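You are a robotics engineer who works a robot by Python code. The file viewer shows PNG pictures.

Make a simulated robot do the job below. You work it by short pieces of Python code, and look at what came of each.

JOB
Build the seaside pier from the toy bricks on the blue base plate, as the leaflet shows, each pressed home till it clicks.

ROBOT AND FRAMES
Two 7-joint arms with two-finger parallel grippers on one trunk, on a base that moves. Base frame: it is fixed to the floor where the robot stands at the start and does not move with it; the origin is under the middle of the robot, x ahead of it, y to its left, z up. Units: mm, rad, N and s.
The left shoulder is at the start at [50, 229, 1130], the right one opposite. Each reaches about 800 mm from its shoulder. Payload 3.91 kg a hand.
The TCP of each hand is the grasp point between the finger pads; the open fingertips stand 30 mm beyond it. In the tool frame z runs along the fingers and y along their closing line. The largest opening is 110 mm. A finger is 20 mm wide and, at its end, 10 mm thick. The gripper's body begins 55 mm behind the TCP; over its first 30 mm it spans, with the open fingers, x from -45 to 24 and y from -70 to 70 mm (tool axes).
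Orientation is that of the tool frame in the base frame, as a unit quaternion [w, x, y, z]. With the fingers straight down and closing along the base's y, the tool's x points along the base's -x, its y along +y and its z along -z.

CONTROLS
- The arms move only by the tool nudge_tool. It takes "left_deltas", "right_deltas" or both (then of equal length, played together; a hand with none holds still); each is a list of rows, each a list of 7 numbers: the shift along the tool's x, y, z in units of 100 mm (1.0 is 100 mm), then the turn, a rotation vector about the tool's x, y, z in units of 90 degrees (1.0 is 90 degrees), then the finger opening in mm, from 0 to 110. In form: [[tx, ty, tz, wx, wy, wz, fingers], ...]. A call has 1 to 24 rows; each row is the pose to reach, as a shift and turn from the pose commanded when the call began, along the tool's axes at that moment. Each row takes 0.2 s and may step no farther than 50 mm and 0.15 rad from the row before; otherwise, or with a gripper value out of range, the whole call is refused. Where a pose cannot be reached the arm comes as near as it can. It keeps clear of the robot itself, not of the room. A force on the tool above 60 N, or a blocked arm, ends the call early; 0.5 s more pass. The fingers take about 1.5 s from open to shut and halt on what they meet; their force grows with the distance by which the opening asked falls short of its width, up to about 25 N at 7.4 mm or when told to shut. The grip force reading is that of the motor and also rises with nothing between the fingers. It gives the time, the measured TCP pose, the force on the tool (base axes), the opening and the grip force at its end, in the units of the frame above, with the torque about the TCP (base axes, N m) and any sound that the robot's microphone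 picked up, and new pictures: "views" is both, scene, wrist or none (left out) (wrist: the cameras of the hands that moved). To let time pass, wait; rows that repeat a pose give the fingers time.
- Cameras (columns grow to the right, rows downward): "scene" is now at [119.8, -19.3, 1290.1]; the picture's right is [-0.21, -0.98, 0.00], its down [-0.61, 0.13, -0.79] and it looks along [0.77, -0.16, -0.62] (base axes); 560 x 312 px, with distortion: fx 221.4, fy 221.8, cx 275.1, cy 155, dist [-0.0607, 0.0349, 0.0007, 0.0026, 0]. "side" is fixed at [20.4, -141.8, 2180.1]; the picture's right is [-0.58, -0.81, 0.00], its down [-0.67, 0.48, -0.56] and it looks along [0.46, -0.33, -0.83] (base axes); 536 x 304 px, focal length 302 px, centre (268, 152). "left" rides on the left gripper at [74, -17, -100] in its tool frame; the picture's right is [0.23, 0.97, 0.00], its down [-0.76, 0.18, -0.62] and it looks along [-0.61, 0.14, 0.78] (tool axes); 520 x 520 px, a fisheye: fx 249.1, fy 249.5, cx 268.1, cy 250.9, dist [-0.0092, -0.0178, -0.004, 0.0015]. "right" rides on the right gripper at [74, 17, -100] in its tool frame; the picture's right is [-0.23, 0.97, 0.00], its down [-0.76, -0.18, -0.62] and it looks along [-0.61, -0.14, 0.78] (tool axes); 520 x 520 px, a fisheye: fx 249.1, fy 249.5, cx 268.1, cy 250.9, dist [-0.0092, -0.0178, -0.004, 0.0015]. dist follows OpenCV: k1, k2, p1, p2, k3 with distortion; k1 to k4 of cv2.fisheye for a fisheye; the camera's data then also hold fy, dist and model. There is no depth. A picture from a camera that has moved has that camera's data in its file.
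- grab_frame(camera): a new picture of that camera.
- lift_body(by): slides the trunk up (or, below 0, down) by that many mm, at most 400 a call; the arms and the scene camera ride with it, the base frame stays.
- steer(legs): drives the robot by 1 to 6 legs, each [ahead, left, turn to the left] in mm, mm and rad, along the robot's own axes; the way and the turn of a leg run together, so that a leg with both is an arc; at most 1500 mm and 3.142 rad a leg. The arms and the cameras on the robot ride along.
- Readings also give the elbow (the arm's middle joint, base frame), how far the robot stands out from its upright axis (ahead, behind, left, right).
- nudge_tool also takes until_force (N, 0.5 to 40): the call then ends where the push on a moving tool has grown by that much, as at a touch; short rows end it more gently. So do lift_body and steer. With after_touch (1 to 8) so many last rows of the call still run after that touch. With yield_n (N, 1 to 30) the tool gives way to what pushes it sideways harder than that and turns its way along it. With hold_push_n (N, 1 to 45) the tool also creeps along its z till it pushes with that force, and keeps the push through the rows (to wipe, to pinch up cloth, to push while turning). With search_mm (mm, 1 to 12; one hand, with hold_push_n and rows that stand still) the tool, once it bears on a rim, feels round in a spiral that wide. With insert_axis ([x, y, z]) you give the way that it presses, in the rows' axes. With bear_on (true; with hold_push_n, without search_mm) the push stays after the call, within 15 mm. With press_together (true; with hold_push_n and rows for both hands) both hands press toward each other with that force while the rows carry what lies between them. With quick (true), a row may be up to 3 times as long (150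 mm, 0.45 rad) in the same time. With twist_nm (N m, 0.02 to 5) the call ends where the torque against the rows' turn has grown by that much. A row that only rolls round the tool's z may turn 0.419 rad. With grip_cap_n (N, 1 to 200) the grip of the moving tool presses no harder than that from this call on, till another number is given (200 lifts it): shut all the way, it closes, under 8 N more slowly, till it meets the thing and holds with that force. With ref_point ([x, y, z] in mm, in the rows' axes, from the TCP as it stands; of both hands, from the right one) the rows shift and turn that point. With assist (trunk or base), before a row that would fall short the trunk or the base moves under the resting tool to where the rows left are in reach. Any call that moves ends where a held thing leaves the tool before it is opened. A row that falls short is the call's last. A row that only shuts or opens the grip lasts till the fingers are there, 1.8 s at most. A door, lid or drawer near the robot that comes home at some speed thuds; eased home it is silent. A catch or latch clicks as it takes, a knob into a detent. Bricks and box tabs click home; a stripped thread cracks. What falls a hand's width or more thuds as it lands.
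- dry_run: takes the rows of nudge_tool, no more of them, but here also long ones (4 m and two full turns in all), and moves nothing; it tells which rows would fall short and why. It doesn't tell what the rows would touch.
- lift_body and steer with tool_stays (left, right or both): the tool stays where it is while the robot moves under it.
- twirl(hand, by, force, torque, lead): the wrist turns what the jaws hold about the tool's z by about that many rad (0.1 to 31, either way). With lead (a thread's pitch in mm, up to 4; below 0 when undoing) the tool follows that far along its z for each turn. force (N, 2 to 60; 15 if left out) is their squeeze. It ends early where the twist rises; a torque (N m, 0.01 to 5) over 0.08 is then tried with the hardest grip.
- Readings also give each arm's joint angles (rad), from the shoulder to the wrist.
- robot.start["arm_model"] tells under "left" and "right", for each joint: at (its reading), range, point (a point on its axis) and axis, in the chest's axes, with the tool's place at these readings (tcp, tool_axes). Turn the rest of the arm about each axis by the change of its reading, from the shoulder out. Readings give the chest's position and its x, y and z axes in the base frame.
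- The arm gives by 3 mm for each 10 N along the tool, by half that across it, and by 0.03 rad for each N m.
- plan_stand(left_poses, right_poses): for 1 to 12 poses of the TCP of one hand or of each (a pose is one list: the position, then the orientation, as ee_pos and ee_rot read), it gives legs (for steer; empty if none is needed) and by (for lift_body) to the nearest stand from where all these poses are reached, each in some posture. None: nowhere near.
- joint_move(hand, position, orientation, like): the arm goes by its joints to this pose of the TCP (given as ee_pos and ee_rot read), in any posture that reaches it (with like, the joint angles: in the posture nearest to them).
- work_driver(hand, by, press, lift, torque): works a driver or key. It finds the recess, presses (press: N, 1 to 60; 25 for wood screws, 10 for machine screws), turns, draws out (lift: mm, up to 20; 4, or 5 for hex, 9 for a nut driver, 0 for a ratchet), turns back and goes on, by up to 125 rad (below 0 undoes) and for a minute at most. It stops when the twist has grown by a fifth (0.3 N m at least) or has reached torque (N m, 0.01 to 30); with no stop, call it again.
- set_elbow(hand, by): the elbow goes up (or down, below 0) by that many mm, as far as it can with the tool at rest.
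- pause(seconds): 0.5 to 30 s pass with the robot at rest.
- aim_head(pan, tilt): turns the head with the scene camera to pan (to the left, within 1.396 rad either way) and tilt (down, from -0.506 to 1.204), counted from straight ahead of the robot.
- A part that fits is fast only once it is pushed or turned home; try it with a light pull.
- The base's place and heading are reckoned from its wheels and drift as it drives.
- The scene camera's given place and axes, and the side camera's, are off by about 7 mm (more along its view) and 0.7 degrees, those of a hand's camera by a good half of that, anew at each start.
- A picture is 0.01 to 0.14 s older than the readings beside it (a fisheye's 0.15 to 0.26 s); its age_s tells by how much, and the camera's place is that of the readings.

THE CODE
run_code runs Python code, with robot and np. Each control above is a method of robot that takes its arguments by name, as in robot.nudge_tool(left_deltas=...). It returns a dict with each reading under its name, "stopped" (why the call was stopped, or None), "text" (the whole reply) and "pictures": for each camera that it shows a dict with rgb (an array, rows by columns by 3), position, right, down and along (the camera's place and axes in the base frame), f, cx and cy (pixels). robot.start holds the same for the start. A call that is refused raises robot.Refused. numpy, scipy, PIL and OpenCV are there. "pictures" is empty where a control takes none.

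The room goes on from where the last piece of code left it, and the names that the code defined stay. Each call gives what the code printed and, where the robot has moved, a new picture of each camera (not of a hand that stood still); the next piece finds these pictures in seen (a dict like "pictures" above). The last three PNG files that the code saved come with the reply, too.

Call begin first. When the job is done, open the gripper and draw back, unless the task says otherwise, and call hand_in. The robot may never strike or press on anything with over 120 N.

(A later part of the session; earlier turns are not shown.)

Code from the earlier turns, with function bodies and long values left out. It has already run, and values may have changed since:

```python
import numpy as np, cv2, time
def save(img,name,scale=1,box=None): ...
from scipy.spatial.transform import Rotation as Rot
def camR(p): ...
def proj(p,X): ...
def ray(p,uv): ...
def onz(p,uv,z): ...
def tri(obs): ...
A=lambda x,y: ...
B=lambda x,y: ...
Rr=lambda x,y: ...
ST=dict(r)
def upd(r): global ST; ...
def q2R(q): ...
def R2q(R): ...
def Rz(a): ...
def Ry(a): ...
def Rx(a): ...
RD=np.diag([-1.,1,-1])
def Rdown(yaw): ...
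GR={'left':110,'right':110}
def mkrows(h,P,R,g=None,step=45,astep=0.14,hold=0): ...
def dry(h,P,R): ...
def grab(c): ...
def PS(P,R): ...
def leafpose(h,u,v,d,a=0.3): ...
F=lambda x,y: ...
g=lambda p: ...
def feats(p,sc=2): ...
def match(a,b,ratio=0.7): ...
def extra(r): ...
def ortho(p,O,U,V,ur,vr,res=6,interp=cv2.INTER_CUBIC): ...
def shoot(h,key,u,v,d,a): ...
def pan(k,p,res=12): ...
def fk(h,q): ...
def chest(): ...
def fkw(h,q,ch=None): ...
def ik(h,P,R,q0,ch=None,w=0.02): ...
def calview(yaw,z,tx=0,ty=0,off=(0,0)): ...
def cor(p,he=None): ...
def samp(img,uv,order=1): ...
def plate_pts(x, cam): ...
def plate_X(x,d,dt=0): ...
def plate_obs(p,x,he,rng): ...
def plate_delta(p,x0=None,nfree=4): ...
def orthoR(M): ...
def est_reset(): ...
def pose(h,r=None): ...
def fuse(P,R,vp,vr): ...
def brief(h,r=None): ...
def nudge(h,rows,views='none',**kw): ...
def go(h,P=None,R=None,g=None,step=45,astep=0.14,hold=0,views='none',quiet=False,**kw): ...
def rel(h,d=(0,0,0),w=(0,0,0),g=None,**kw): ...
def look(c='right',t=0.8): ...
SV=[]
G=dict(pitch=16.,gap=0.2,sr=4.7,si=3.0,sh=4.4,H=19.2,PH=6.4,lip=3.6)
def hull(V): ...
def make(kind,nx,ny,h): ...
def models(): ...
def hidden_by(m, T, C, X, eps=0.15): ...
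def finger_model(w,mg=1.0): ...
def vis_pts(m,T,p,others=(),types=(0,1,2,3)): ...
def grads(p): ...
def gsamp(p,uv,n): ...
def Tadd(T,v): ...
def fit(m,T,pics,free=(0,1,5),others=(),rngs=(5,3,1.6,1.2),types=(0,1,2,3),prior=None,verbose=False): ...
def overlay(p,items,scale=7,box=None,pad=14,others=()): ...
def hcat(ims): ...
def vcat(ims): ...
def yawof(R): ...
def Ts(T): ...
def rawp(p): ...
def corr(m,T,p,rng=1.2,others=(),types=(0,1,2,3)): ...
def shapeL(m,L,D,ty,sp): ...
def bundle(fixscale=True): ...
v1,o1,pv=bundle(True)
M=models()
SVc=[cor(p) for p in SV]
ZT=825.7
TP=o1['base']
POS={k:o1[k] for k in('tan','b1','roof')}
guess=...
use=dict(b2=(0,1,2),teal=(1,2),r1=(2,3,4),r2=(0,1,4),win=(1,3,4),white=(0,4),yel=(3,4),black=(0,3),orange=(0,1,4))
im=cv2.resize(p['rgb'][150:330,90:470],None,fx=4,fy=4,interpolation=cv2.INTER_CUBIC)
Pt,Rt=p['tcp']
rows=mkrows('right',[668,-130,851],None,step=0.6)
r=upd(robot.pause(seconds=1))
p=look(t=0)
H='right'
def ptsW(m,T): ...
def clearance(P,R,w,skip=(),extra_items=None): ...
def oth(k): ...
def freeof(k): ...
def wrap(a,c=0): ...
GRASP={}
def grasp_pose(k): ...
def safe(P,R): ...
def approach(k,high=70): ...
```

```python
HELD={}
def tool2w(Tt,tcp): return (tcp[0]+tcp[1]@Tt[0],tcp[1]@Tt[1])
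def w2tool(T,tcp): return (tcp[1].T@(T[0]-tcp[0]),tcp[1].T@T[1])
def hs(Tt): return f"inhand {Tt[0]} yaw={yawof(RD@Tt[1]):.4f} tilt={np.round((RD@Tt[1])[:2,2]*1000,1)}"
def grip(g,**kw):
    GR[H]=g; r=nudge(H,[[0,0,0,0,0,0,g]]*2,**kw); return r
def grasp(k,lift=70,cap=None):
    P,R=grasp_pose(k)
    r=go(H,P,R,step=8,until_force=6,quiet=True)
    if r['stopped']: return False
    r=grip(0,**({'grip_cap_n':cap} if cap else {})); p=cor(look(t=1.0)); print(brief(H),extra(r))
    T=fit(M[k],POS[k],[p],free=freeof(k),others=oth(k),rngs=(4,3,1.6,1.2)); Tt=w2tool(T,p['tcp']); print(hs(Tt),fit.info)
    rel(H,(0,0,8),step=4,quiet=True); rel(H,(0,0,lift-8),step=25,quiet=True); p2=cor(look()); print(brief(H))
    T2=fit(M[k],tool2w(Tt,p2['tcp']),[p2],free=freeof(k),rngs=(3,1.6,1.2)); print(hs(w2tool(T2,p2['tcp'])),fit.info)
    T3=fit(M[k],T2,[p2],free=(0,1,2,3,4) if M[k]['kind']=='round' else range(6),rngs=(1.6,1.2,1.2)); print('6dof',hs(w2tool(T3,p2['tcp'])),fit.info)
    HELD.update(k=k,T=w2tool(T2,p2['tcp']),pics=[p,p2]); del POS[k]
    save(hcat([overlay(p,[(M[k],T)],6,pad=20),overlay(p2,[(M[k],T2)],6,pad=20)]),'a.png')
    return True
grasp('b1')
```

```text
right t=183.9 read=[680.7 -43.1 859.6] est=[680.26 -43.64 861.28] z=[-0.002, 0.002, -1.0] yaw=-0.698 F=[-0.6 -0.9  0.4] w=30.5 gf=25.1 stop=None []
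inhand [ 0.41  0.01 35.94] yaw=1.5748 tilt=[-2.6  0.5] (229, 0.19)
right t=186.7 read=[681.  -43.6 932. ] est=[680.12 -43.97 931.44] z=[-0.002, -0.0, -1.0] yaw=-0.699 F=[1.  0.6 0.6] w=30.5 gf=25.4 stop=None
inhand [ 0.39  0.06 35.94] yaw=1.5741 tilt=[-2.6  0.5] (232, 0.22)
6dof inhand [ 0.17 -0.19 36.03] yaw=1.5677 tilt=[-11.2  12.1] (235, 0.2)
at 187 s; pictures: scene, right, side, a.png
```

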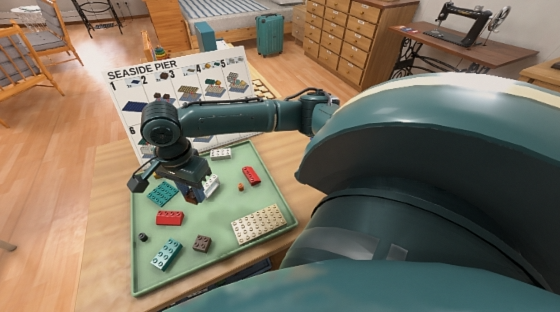

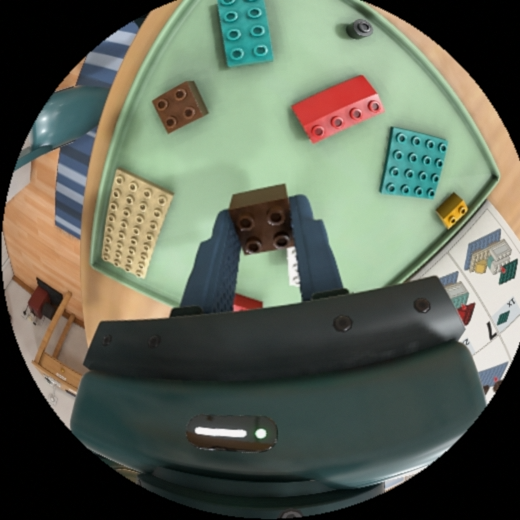

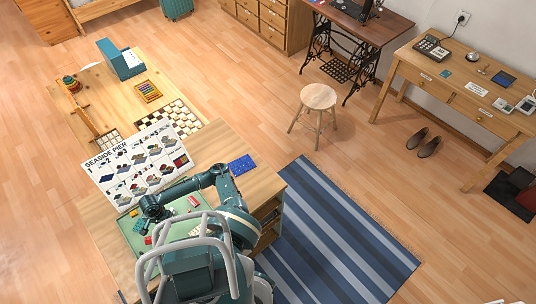

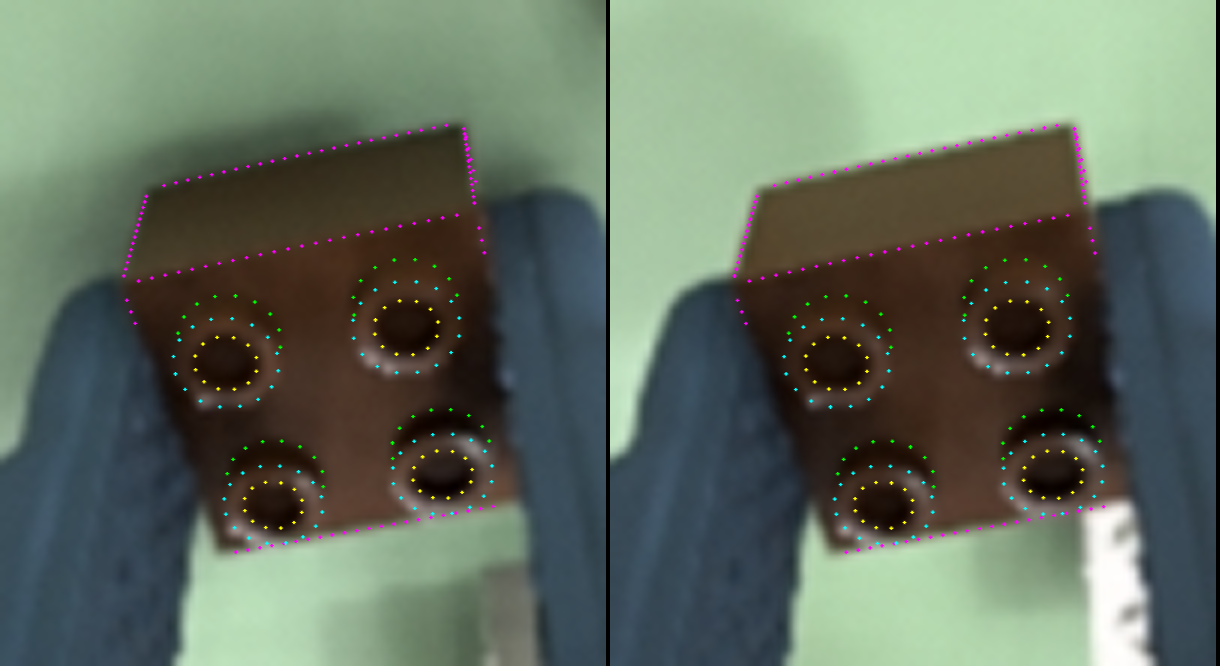

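```python
I3=np.eye(3)
TGT=dict(base=((0,0,0),0),b1=((-32,0,6.4),0),b2=((32,0,6.4),0),tan=((0,0,25.6),0),teal=((-32,16,32),0),yel=((32,16,32),0),win=((-32,-24,32),0),white=((-32,16,51.2),0),roof=((-32,0,70.4),0),
  r1=((-48,0,76.8),np.pi),r2=((-16,0,76.8),0),black=((56,-24,32),0),orange=((56,-24,51.2),0))
BUILT=['base']
def tw(k,T=None,extra_yaw=0):
    T=TP if T is None else T
    return (T[0]+T[1]@np.array(TGT[k][0],float),T[1]@Rz(TGT[k][1]+extra_yaw))
_vp=vis_pts
def vis_pts(m,T,p,others=(),types=(0,1,2,3)):
    if m['kind']!='asm': return _vp(m,T,p,others,types)
    out=[]
    for k in m['use']:
        Tk=tw(k,T); L,D,ty=_vp(M[k],Tk,p,list(others)+[(M[j],tw(j,T)) for j in m['parts'] if j!=k],types)
        X=L@Tk[1].T+Tk[0]; out.append(((X-T[0])@T[1],D@Tk[1].T@T[1],ty))
    return tuple(np.concatenate([o[i] for o in out]) for i in range(3))
def ASM(use=None): return dict(kind='asm',parts=list(BUILT),use=use or list(BUILT))
def built_items(T=None): return [(M[k],tw(k,T)) for k in BUILT]
def clear_asm(P,R,w):
    out=[]
    for k in BUILT:
        X=(ptsW(M[k],tw(k))-P)@R; X[:,1]=np.abs(X[:,1]); d=[]
        for lo,hi in [((-10,w/2,2),(10,w/2+11.5,30)),((-10,w/2,-55),(10,w/2+17.5,4)),((-45,0,-90),(24,72,-53))]:
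            d.append(np.linalg.norm(np.maximum(0,np.maximum(np.array(lo)-X,X-np.array(hi))),axis=1).min())
        out.append((round(float(min(d)),1),k))
    return sorted(out)[:3]
def place_pose(dz=0):
    k=HELD['k']; Tt=HELD['T']; T=tw(k,extra_yaw=HELD['ey'])
    R=T[1]@Tt[1].T
    if not HELD.get('usetilt'): R=Rdown(np.arctan2(-R[1,0],-R[0,0]))
    return T[0]-R@Tt[0]+[0,0,dz],R
def measure(show=True,refit=True,use=None,freeP=(0,1,2,5)):
    global TP
    k=HELD['k']; p=cor(look()); Th=tool2w(HELD['T'],p['tcp'])
    if refit: Th=fit(M[k],Th,[p],free=freeof(k),rngs=(2,1.6,1.2)); HELD['T']=w2tool(Th,p['tcp'])
    i1=fit.info
    TP=fit(ASM(use),TP,[p],free=freeP,others=[(M[k],Th)],rngs=(3,2,1.6,1.2))
    T=tw(k,extra_yaw=HELD['ey']); e=TP[1].T@(Th[0]-T[0]); ey=wrap(yawof(Th[1])-yawof(T[1]))
    print('err(i,j,z)',e,'yaw',round(ey,4),'| TP',Ts(TP),fit.info,'|',hs(HELD['T']),i1)
    if show: save(overlay(p,built_items()+[(M[k],Th)],6),'a.png')
    HELD['last']=p
    return e,ey
def carry(tool_yaw,hover=30,zc=975):
    k=HELD['k']; Tt=HELD['T']
    step={'b1':1,'b2':1,'roof':1,'tan':2,'teal':2,'white':2,'win':2}.get(k,4)
    if M[k]['kind']=='round': HELD['ey']=wrap(yawof(Rdown(tool_yaw)@Tt[1])-yawof(tw(k)[1]))
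    else:
        HELD['ey']=min([i*np.pi/2 for i in range(0,4,step)],key=lambda a:abs(wrap(yawof(tw(k,extra_yaw=a)[1])-yawof(Rdown(tool_yaw)@Tt[1]))))
    P,R=place_pose(); y1=np.arctan2(-R[1,0],-R[0,0]); print('place',P,y1,'clear',clear_asm(P,R,ST['right_grip_width']+1),clear_asm(P,R,ST['right_grip_width']+9))
    p0,R0=pose(H); zc=max(zc,P[2]+hover+15); go(H,[p0[0],p0[1],zc],R0,quiet=True)
    y0=np.arctan2(-R0[1,0],-R0[0,0]); Rm=Rdown((wrap(y0,HELD.get('c0',1.0))+wrap(y1,0))/2); Pm=np.array([(p0[0]+P[0])/2,(p0[1]+P[1])/2,zc])
    for Pw,Rw in ((Pm,Rm),([P[0],P[1],zc],R),(P+[0,0,hover],R)):
        safe(Pw,Rw); r=go(H,Pw,Rw,step=35,astep=0.12,quiet=True)
        if r['stopped']: raise RuntimeError('stopped')
    print(brief(H),ST['right_joint angles'])
YI=yawof(TP[1])+np.pi/2
carry(YI); measure()
go(H,*place_pose(9),step=10,quiet=True); measure()
```

```text
place [ 797.22 -477.45  863.02] -0.06823590993234854 clear [(2.0, 'base')] [(2.0, 'base')]
right t=192.3 read=[ 795.7 -478.9  889.5] est=[ 797.22 -477.45  893.02] z=[-0.0, 0.0, -1.0] yaw=-0.068 F=[ 0.5 -0.5  0.4] w=30.6 gf=24.8 stop=None [0.756, 1.738, -1.344, 1.51, 1.751, -1.002, 0.389]
err(i,j,z) [ 0.45 -2.17 29.28] yaw -0.0078 | TP [ 795.43 -509.57  819.68] yaw=-1.6348 tilt=[0. 0.] (1146, 0.25) | inhand [ 0.63  0.07 35.94] yaw=1.5692 tilt=[-2.6  0.6] (228, 0.24)
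err(i,j,z) [0.26 0.05 9.36] yaw 0.0017 | TP [ 795.41 -508.99  819.65] yaw=-1.6354 tilt=[0. 0.] (1187, 0.25) | inhand [ 0.6   0.06 35.94] yaw=1.5706 tilt=[-2.6  0.6] (212, 0.25)
at 195 s; pictures: scene, right, side, a.png
```

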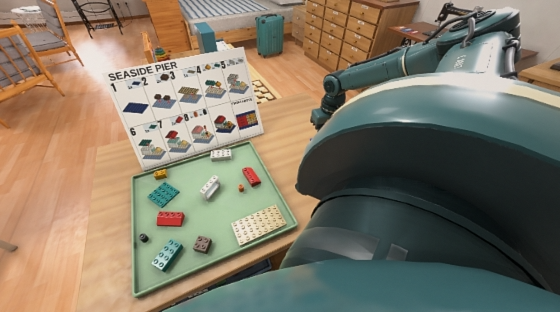

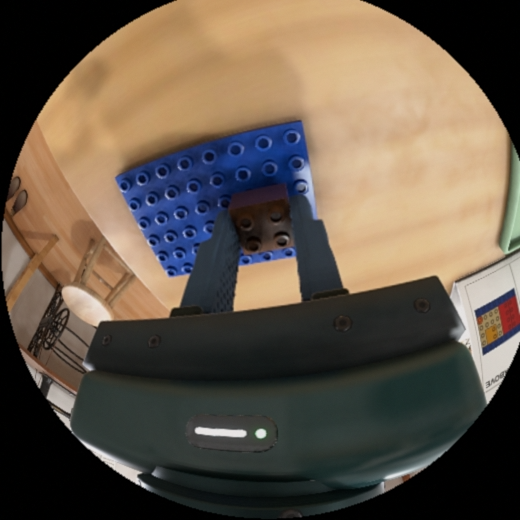

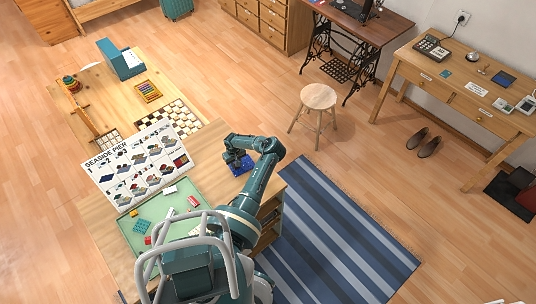

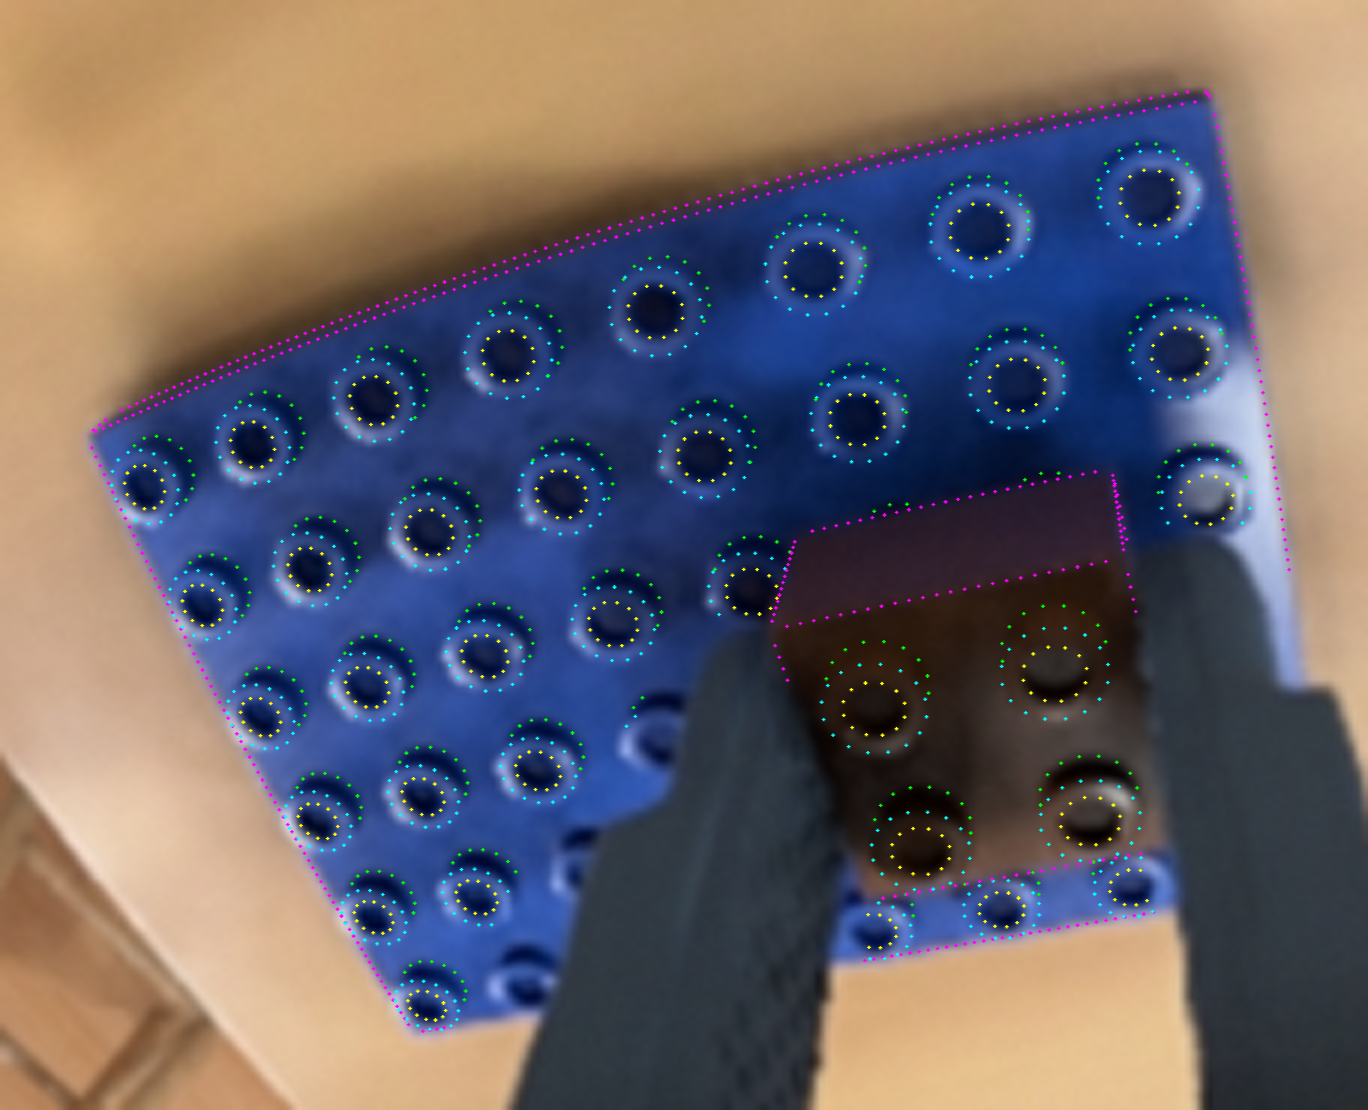

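```python
def touch(f=4,below=2.0):
    P,R=place_pose(0); p0,_=pose(H); dz=p0[2]-P[2]
    # first take out the side error, then go straight down
    R0=pose(H)[1]; w=Rot.from_matrix(R0.T@R).as_rotvec()/(np.pi/2); rows=[]
    for z in np.r_[np.arange(dz-2,-below,-1.0),-below]:
        rows.append([float(v) for v in list(R0.T@(P+[0,0,z]-p0)/100)+list(w)+[GR[H]]])
    r=nudge(H,rows[:24],until_force=f); print(brief(H),extra(r)); return r
r=touch(); measure()
```

```text
right t=197.1 read=[ 799.2 -476.1  865. ] est=[ 799.2 -476.1  865. ] z=[-0.002, 0.0, -1.0] yaw=-0.062 F=[-0.5  0.1  1.1] w=30.6 gf=25.2 stop=stopped in row 9 (right hand): the force on the tool changed by as much as was asked; the commanded pose now lies on the row's line, as far along as the tool got ["stopped in row 9 (right hand): the force on the tool changed by as much as was asked; the commanded pose now lies on the row's line, as far along as the tool got"]
err(i,j,z) [0.05 0.38 2.68] yaw -0.001 | TP [ 795.84 -508.2   820.09] yaw=-1.6337 tilt=[0. 0.] (1165, 0.26) | inhand [ 0.6   0.05 35.94] yaw=1.5706 tilt=[-2.6  0.6] (213, 0.26)
at 198 s; pictures: scene, right, side, a.png
```

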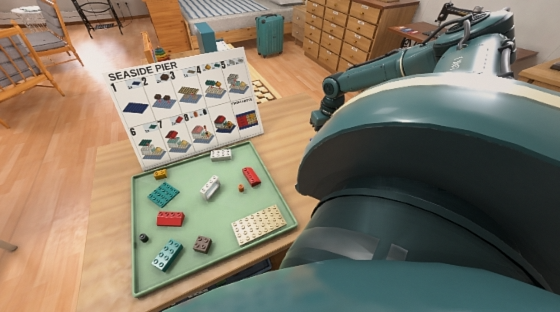

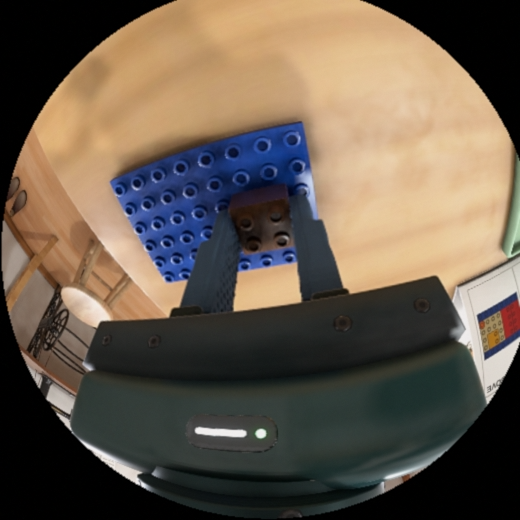

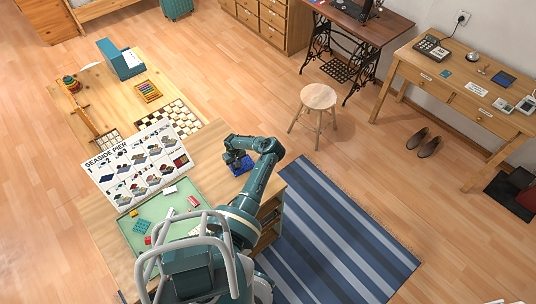

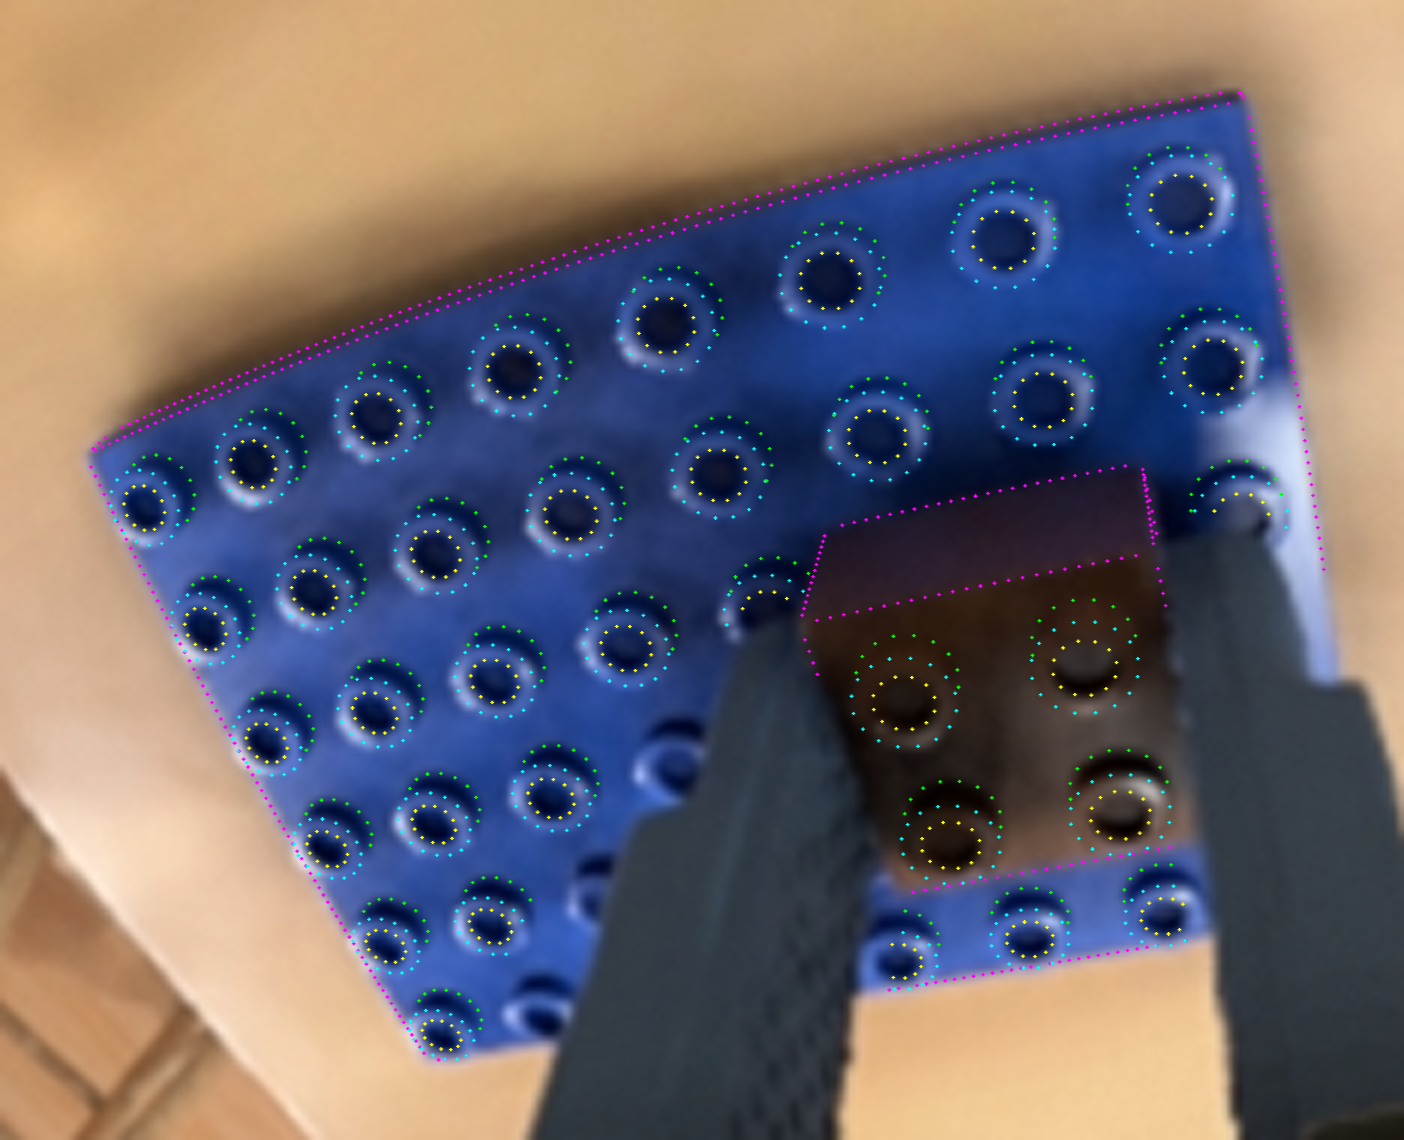

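```python
def press(f,n=6,**kw):
    r=nudge(H,[[0,0,0,0,0,0,GR[H]]]*n,hold_push_n=f,**kw); print(brief(H),ST['right_torque'],extra(r)); return r
r=press(15); measure()
```

```text
right t=199.3 read=[ 798.3 -475.9  861.1] est=[ 798.3 -475.9  861.1] z=[-0.0, -0.002, -1.0] yaw=-0.064 F=[-2.1  0.3 15.8] w=30.6 gf=25.1 stop=None [0.04, 0.18, 0.07] ['heard: click']
err(i,j,z) [ 0.12  0.48 -0.69] yaw 0.0008 | TP [ 795.38 -507.96  819.88] yaw=-1.6341 tilt=[0. 0.] (1163, 0.26) | inhand [ 0.6  -0.02 35.94] yaw=1.5734 tilt=[-2.6  0.6] (209, 0.27)
at 200 s; pictures: scene, right, side, a.png
```

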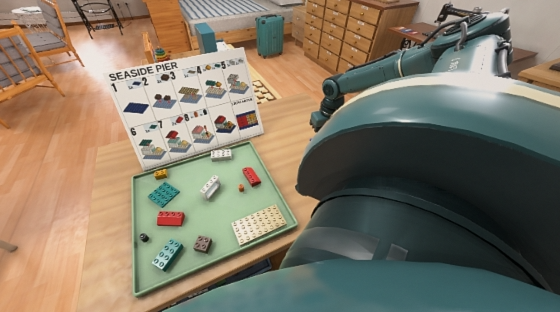

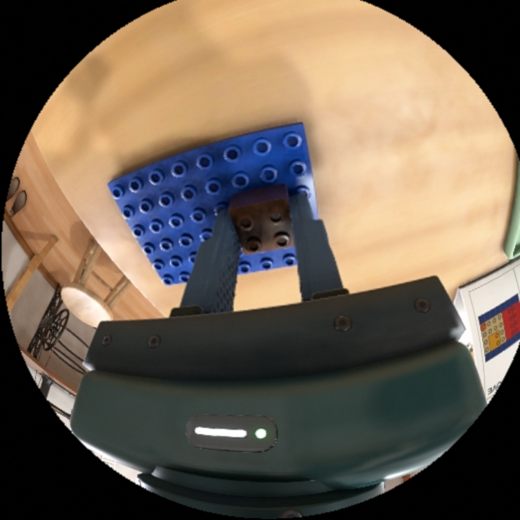

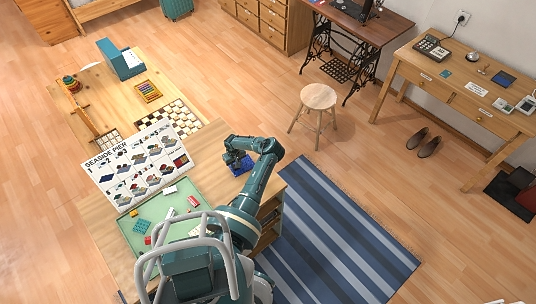

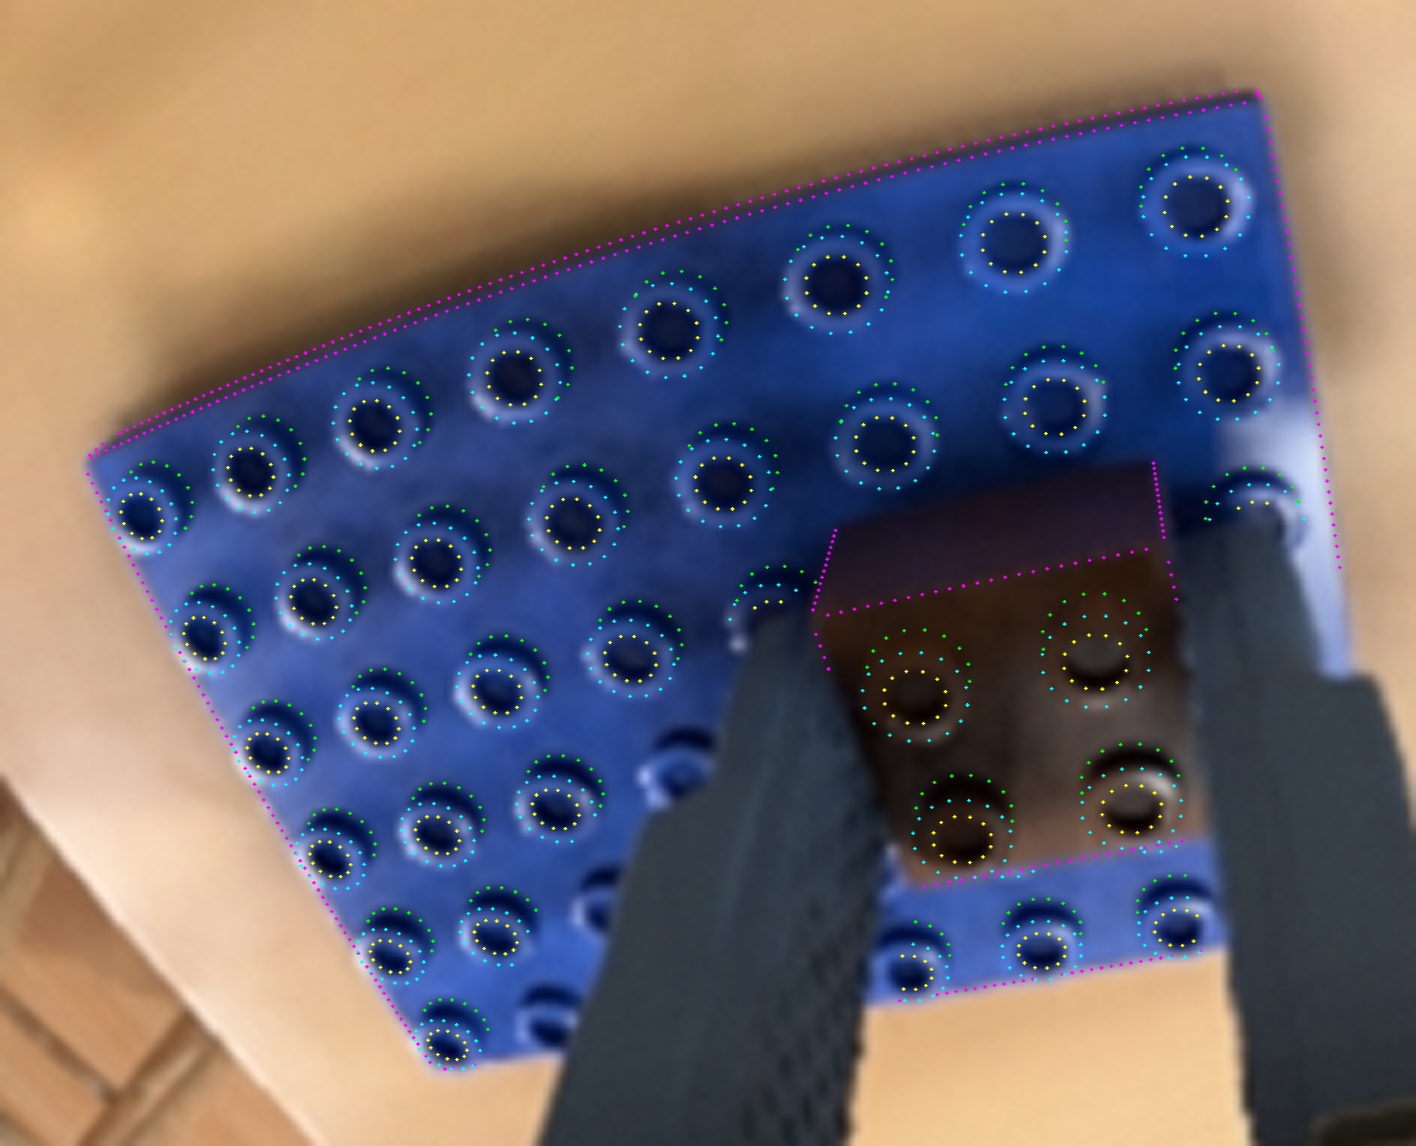

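```python
def release(extra_w=9,up=50):
    k=HELD['k']; w=ST['right_grip_width']+extra_w
    r=grip(w); upd(robot.pause(seconds=0.5)); print(brief(H),extra(r))
    r=rel(H,(0,0,20),step=5,quiet=True,until_force=8); 
    if r['stopped']: raise RuntimeError('stopped on lift')
    rel(H,(0,0,up-20),step=20,quiet=True); BUILT.append(k); HELD.clear(); check(k)
def check(k,name='b.png',show=True):
    global TP
    p=cor(look()); TP=fit(ASM([j for j in BUILT if j!=k]),TP,[p],free=(0,1,2,5),rngs=(3,2,1.6,1.2)); T0=tw(k)
    T=fit(M[k],T0,[p],free=(0,1,2) if M[k]['kind']=='round' else (0,1,2,5),others=[(M[j],tw(j)) for j in BUILT if j!=k],rngs=(2,1.6,1.2))
    print('check',k,TP[1].T@(T[0]-T0[0]),round(wrap(yawof(T[1])-yawof(T0[1])),4),fit.info,'TP',Ts(TP))
    if show: save(overlay(p,built_items(),6),name)
    return p
def to_tray(k,zc=975):
    P,R=grasp_pose(k); p0,R0=pose(H); zc=max(zc,p0[2]); go(H,[p0[0],p0[1],zc],R0,quiet=True)
    y0=np.arctan2(-R0[1,0],-R0[0,0]); y1=np.arctan2(-R[1,0],-R[0,0]); Rm=Rdown((wrap(y0,0)+wrap(y1,1.0))/2)
    for Pw,Rw in (([(p0[0]+P[0])/2,(p0[1]+P[1])/2,zc],Rm),([P[0],P[1],975],R)):
        safe(Pw,Rw); r=go(H,Pw,Rw,g=max(GRASP[k]['open'],60),quiet=True)
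        if r['stopped']: raise RuntimeError('stopped')
release()
for k in POS: POS[k]=(np.r_[POS[k][0][:2],826.0],POS[k][1])
GRASP['b2']=dict(dyaw=0,tip=6.5,open=44)
print(clearance(*grasp_pose('b2'),44,skip=('b2',)))
to_tray('b2'); approach('b2')
```

```text
right t=201.9 read=[ 799.5 -477.   860.1] est=[ 798.45 -476.19  861.54] z=[0.001, -0.0, -1.0] yaw=-0.065 F=[-0.5  0.9 -0.1] w=39.6 gf=0.1 stop=None []
check b1 [-0.03 -0.11 -0.  ] 0.0026 (294, 0.25) TP [ 796.64 -508.69  820.15] yaw=-1.6331 tilt=[0. 0.]
[(37.9, 'teal'), (50.3, 'tan'), (67.6, 'r1')]
clearance [(37.9, 'teal'), (50.3, 'tan'), (67.6, 'r1')]
[590.1  -33.47 826.  ] yaw=0.9909 tilt=[0. 0.] (281, 0.18)
[589.67 -33.96 826.  ] yaw=0.9888 tilt=[0. 0.] (574, 0.33) right t=213.0 read=[591.4 -33.8 896.8] est=[590.04 -33.91 897.33] z=[0.001, -0.0, -1.0] yaw=0.992 F=[ 0.1 -0.5 -0.1] w=43.6 gf=0.1 stop=None [0.941, 0.749, -1.312, 2.131, 1.086, -1.646, 0.89]
at 213 s; pictures: scene, right, side, b.png, a.png
```

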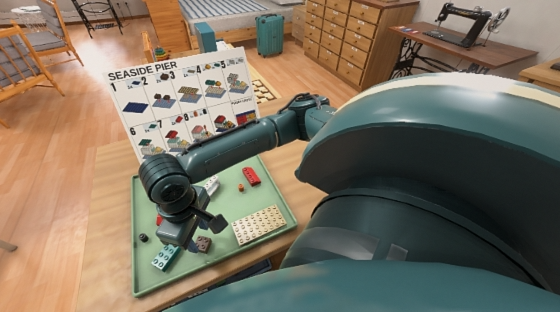

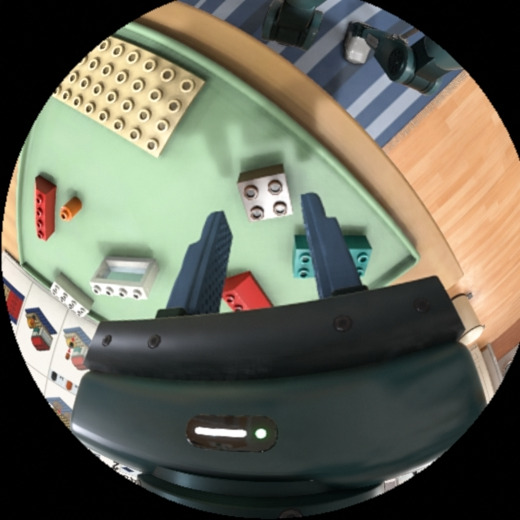

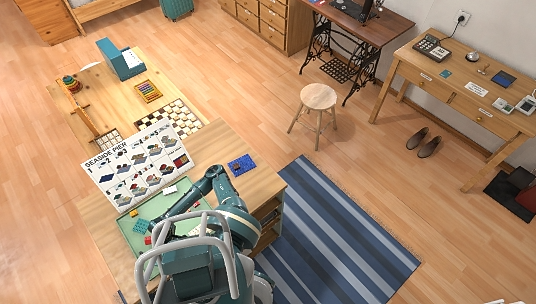

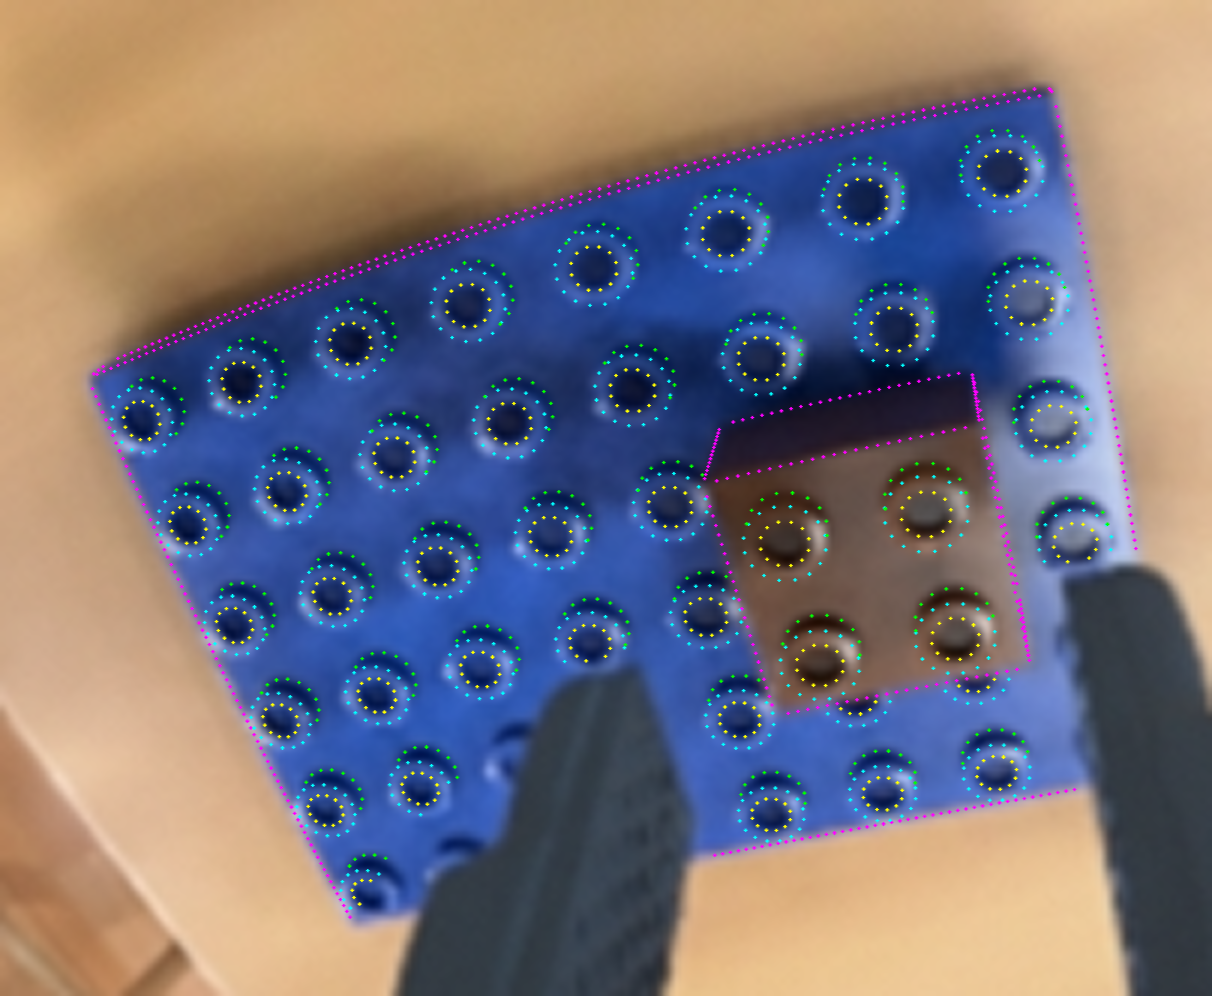

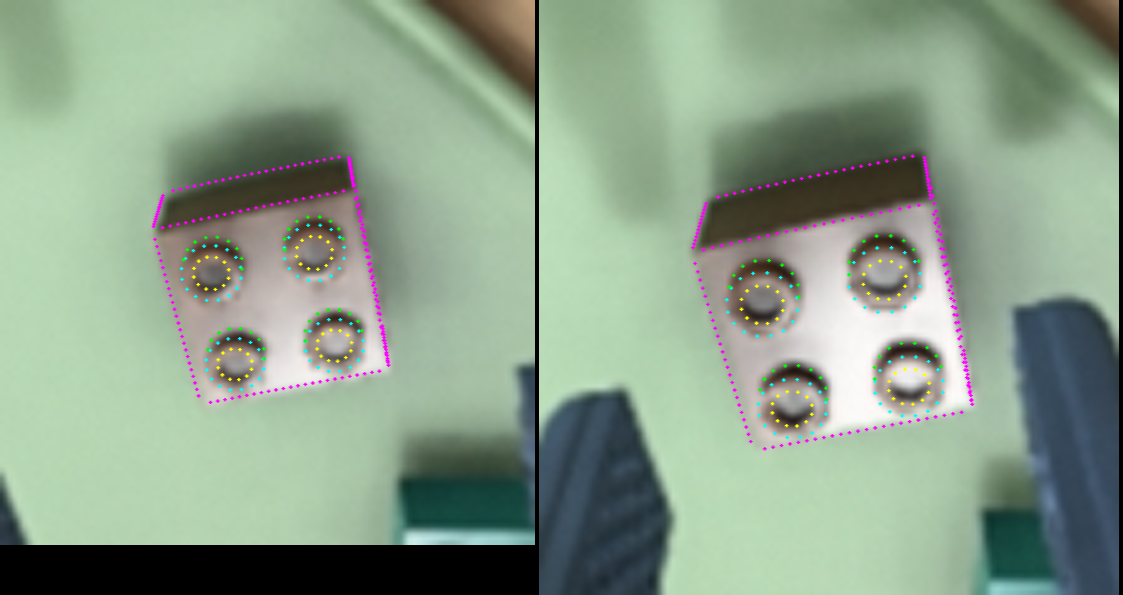

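```python
if grasp('b2'):
    carry(YI); measure(show=False)
    go(H,*place_pose(9),step=10,quiet=True); measure()
```

```text
right t=216.9 read=[590.2 -32.5 861.5] est=[589.59 -33.75 862.36] z=[-0.002, 0.002, -1.0] yaw=0.989 F=[ 1.  -0.4 -0.6] w=30.7 gf=25.4 stop=None []
inhand [ 0.84  0.36 36.36] yaw=-0.0104 tilt=[0.4 2.6] (219, 0.31)
right t=219.4 read=[590.3 -33.8 933.1] est=[589.86 -33.9  932.61] z=[-0.003, 0.002, -1.0] yaw=0.989 F=[-0.3  0.1  0.1] w=30.7 gf=24.9 stop=None
inhand [ 0.91  0.26 36.36] yaw=0.0085 tilt=[0.4 2.6] (234, 0.42)
6dof inhand [-0.32 -0.22 38.12] yaw=-0.0027 tilt=[-14.4  13.1] (227, 0.2)
place [ 795.54 -540.95  862.91] -0.07077159644651344 clear [(2.5, 'base'), (20.1, 'b1')] [(2.5, 'base'), (17.0, 'b1')]
right t=225.3 read=[ 796.3 -540.7  894.4] est=[ 795.54 -540.95  892.91] z=[-0.0, 0.0, -1.0] yaw=-0.071 F=[ 0.2 -0.4 -0.3] w=30.7 gf=24.9 stop=None [0.836, 1.761, -1.473, 1.344, 1.869, -0.998, 0.155]
err(i,j,z) [ 0.89  0.68 31.15] yaw 0.0003 | TP [ 796.08 -508.26  821.08] yaw=-1.6332 tilt=[0. 0.] (1413, 0.22) | inhand [ 1.05  0.37 36.36] yaw=0.0092 tilt=[0.4 2.6] (228, 0.35)
err(i,j,z) [-0.76  0.28  9.4 ] yaw -0.0145 | TP [ 795.87 -508.67  820.45] yaw=-1.6333 tilt=[0. 0.] (1386, 0.22) | inhand [ 1.02  0.5  36.36] yaw=-0.0054 tilt=[0.4 2.6] (223, 0.28)
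at 228 s; pictures: scene, right, side, a.png
```

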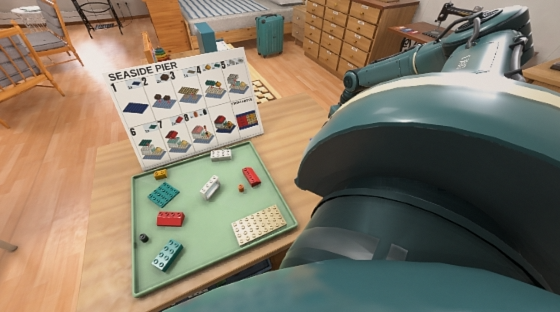

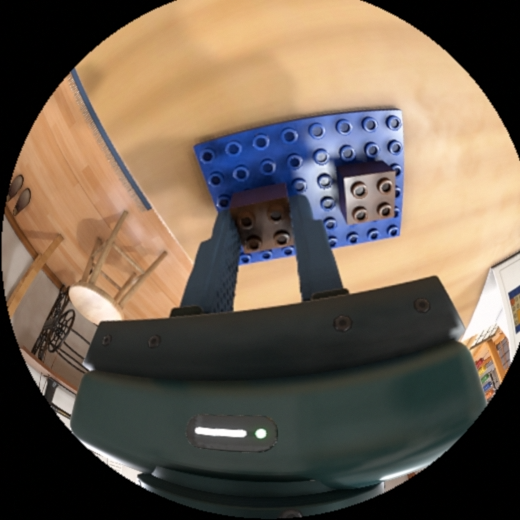

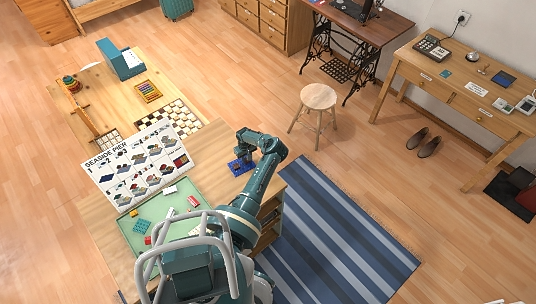

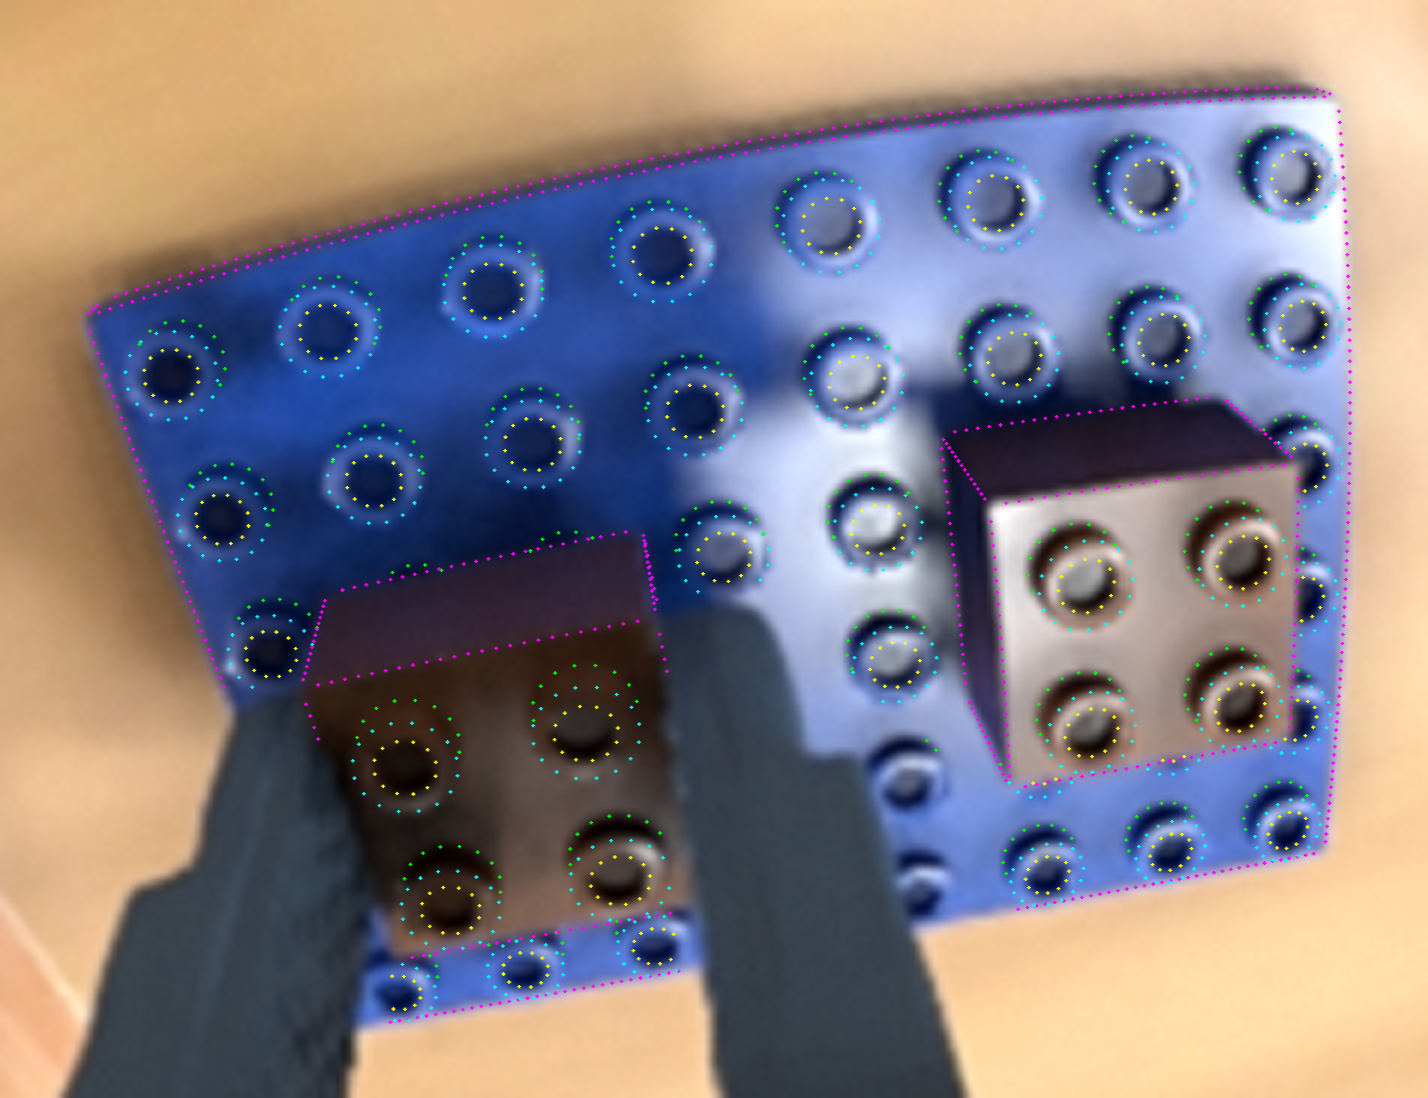

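```python
def toolpic(p):
    q=dict(p); P,R=p['tcp']; q['position']=RD@(R.T@(p['position']-P)); q['right'],q['down'],q['along']=camR(p)@R@RD.T; q['tcp']=(np.zeros(3),RD.copy()); return q
def refit_hand(pics,free=None,zb=0.0,rngs=(2.5,1.6,1.2,1.2)):
    k=HELD['k']; Tt=HELD['T']; T=(RD@Tt[0],RD@Tt[1])
    free=free or ((0,1,2) if M[k]['kind']=='round' else (0,1,2,5))
    T=fit(M[k],T,[toolpic(p) for p in pics],free=free,rngs=rngs)
    t=RD@T[0]; t=t-zb*np.array([-0.58,-0.13,1]); HELD['T']=(t,RD@T[1]); print(hs(HELD['T']),fit.info)
def measure(show=True,use=None,freeP=(0,1,2,5),refit=False):
    global TP
    k=HELD['k']; p=cor(look()); HELD['pics'].append(p); Th=tool2w(HELD['T'],p['tcp'])
    Tc=fit(M[k],Th,[p],free=freeof(k),rngs=(2.5,1.6,1.2)); i1=fit.info; Tct=w2tool(Tc,p['tcp'])
    if refit: HELD['T']=Tct; Th=Tc
    TP=fit(ASM(use),TP,[p],free=freeP,others=[(M[k],Th)],rngs=(3,2,1.6,1.2))
    T=tw(k,extra_yaw=HELD['ey']); e=TP[1].T@(Th[0]-T[0]); ey=wrap(yawof(Th[1])-yawof(T[1]))
    print('err(i,j,z)',e,'yaw',round(ey,4),'| TP',Ts(TP),fit.info,'| hand shift',Tct[0]-HELD['T'][0],round(wrap(yawof(Tc[1])-yawof(Th[1])),4),i1)
    if show: save(overlay(p,built_items()+[(M[k],Th)],6),'a.png')
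    return e,ey
HELD['pics'].append(HELD['last'])
refit_hand(HELD['pics'],zb=0.5)
go(H,*place_pose(7),step=10,quiet=True); e,ey=measure(show=False)
if np.hypot(*e[:2])<0.8:
    touch(); e,ey=measure(show=False)
    if e[2]<3.6: press(15); measure()
```

```text
inhand [ 0.31  0.1  37.54] yaw=0.0014 tilt=[0.4 2.6] (643, 0.29)
err(i,j,z) [ 0.17 -0.63  6.79] yaw 0.0007 | TP [ 796.56 -508.48  820.76] yaw=-1.6334 tilt=[0. 0.] (1403, 0.22) | hand shift [0.06 0.15 0.  ] -0.0082 (212, 0.32)
right t=230.7 read=[ 793.9 -539.4  866.9] est=[ 793.9 -539.4  866.9] z=[-0.002, 0.004, -1.0] yaw=-0.064 F=[0.1 0.4 1. ] w=30.7 gf=24.8 stop=stopped in row 6 (right hand): the force on the tool changed by as much as was asked; the commanded pose now lies on the row's line, as far along as the tool got ["stopped in row 6 (right hand): the force on the tool changed by as much as was asked; the commanded pose now lies on the row's line, as far along as the tool got"]
err(i,j,z) [0.05 0.15 3.12] yaw 0.001 | TP [ 795.57 -507.91  819.83] yaw=-1.6321 tilt=[0. 0.] (1400, 0.24) | hand shift [0.06 0.11 0.  ] -0.0057 (210, 0.28)
right t=232.9 read=[ 795.4 -539.7  864.1] est=[ 795.4 -539.7  864.1] z=[0.0, 0.002, -1.0] yaw=-0.064 F=[-0.9 -0.1 15.5] w=30.4 gf=25.1 stop=None [0.18, 0.07, 0.07] ['heard: click']
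err(i,j,z) [ 0.12  0.19 -0.21] yaw -0.0017 | TP [ 796.37 -508.01  820.41] yaw=-1.6328 tilt=[0. 0.] (1408, 0.25) | hand shift [ 0.06 -0.08 -0.  ] 0.0051 (213, 0.29)
at 234 s; pictures: scene, right, side, a.png
```

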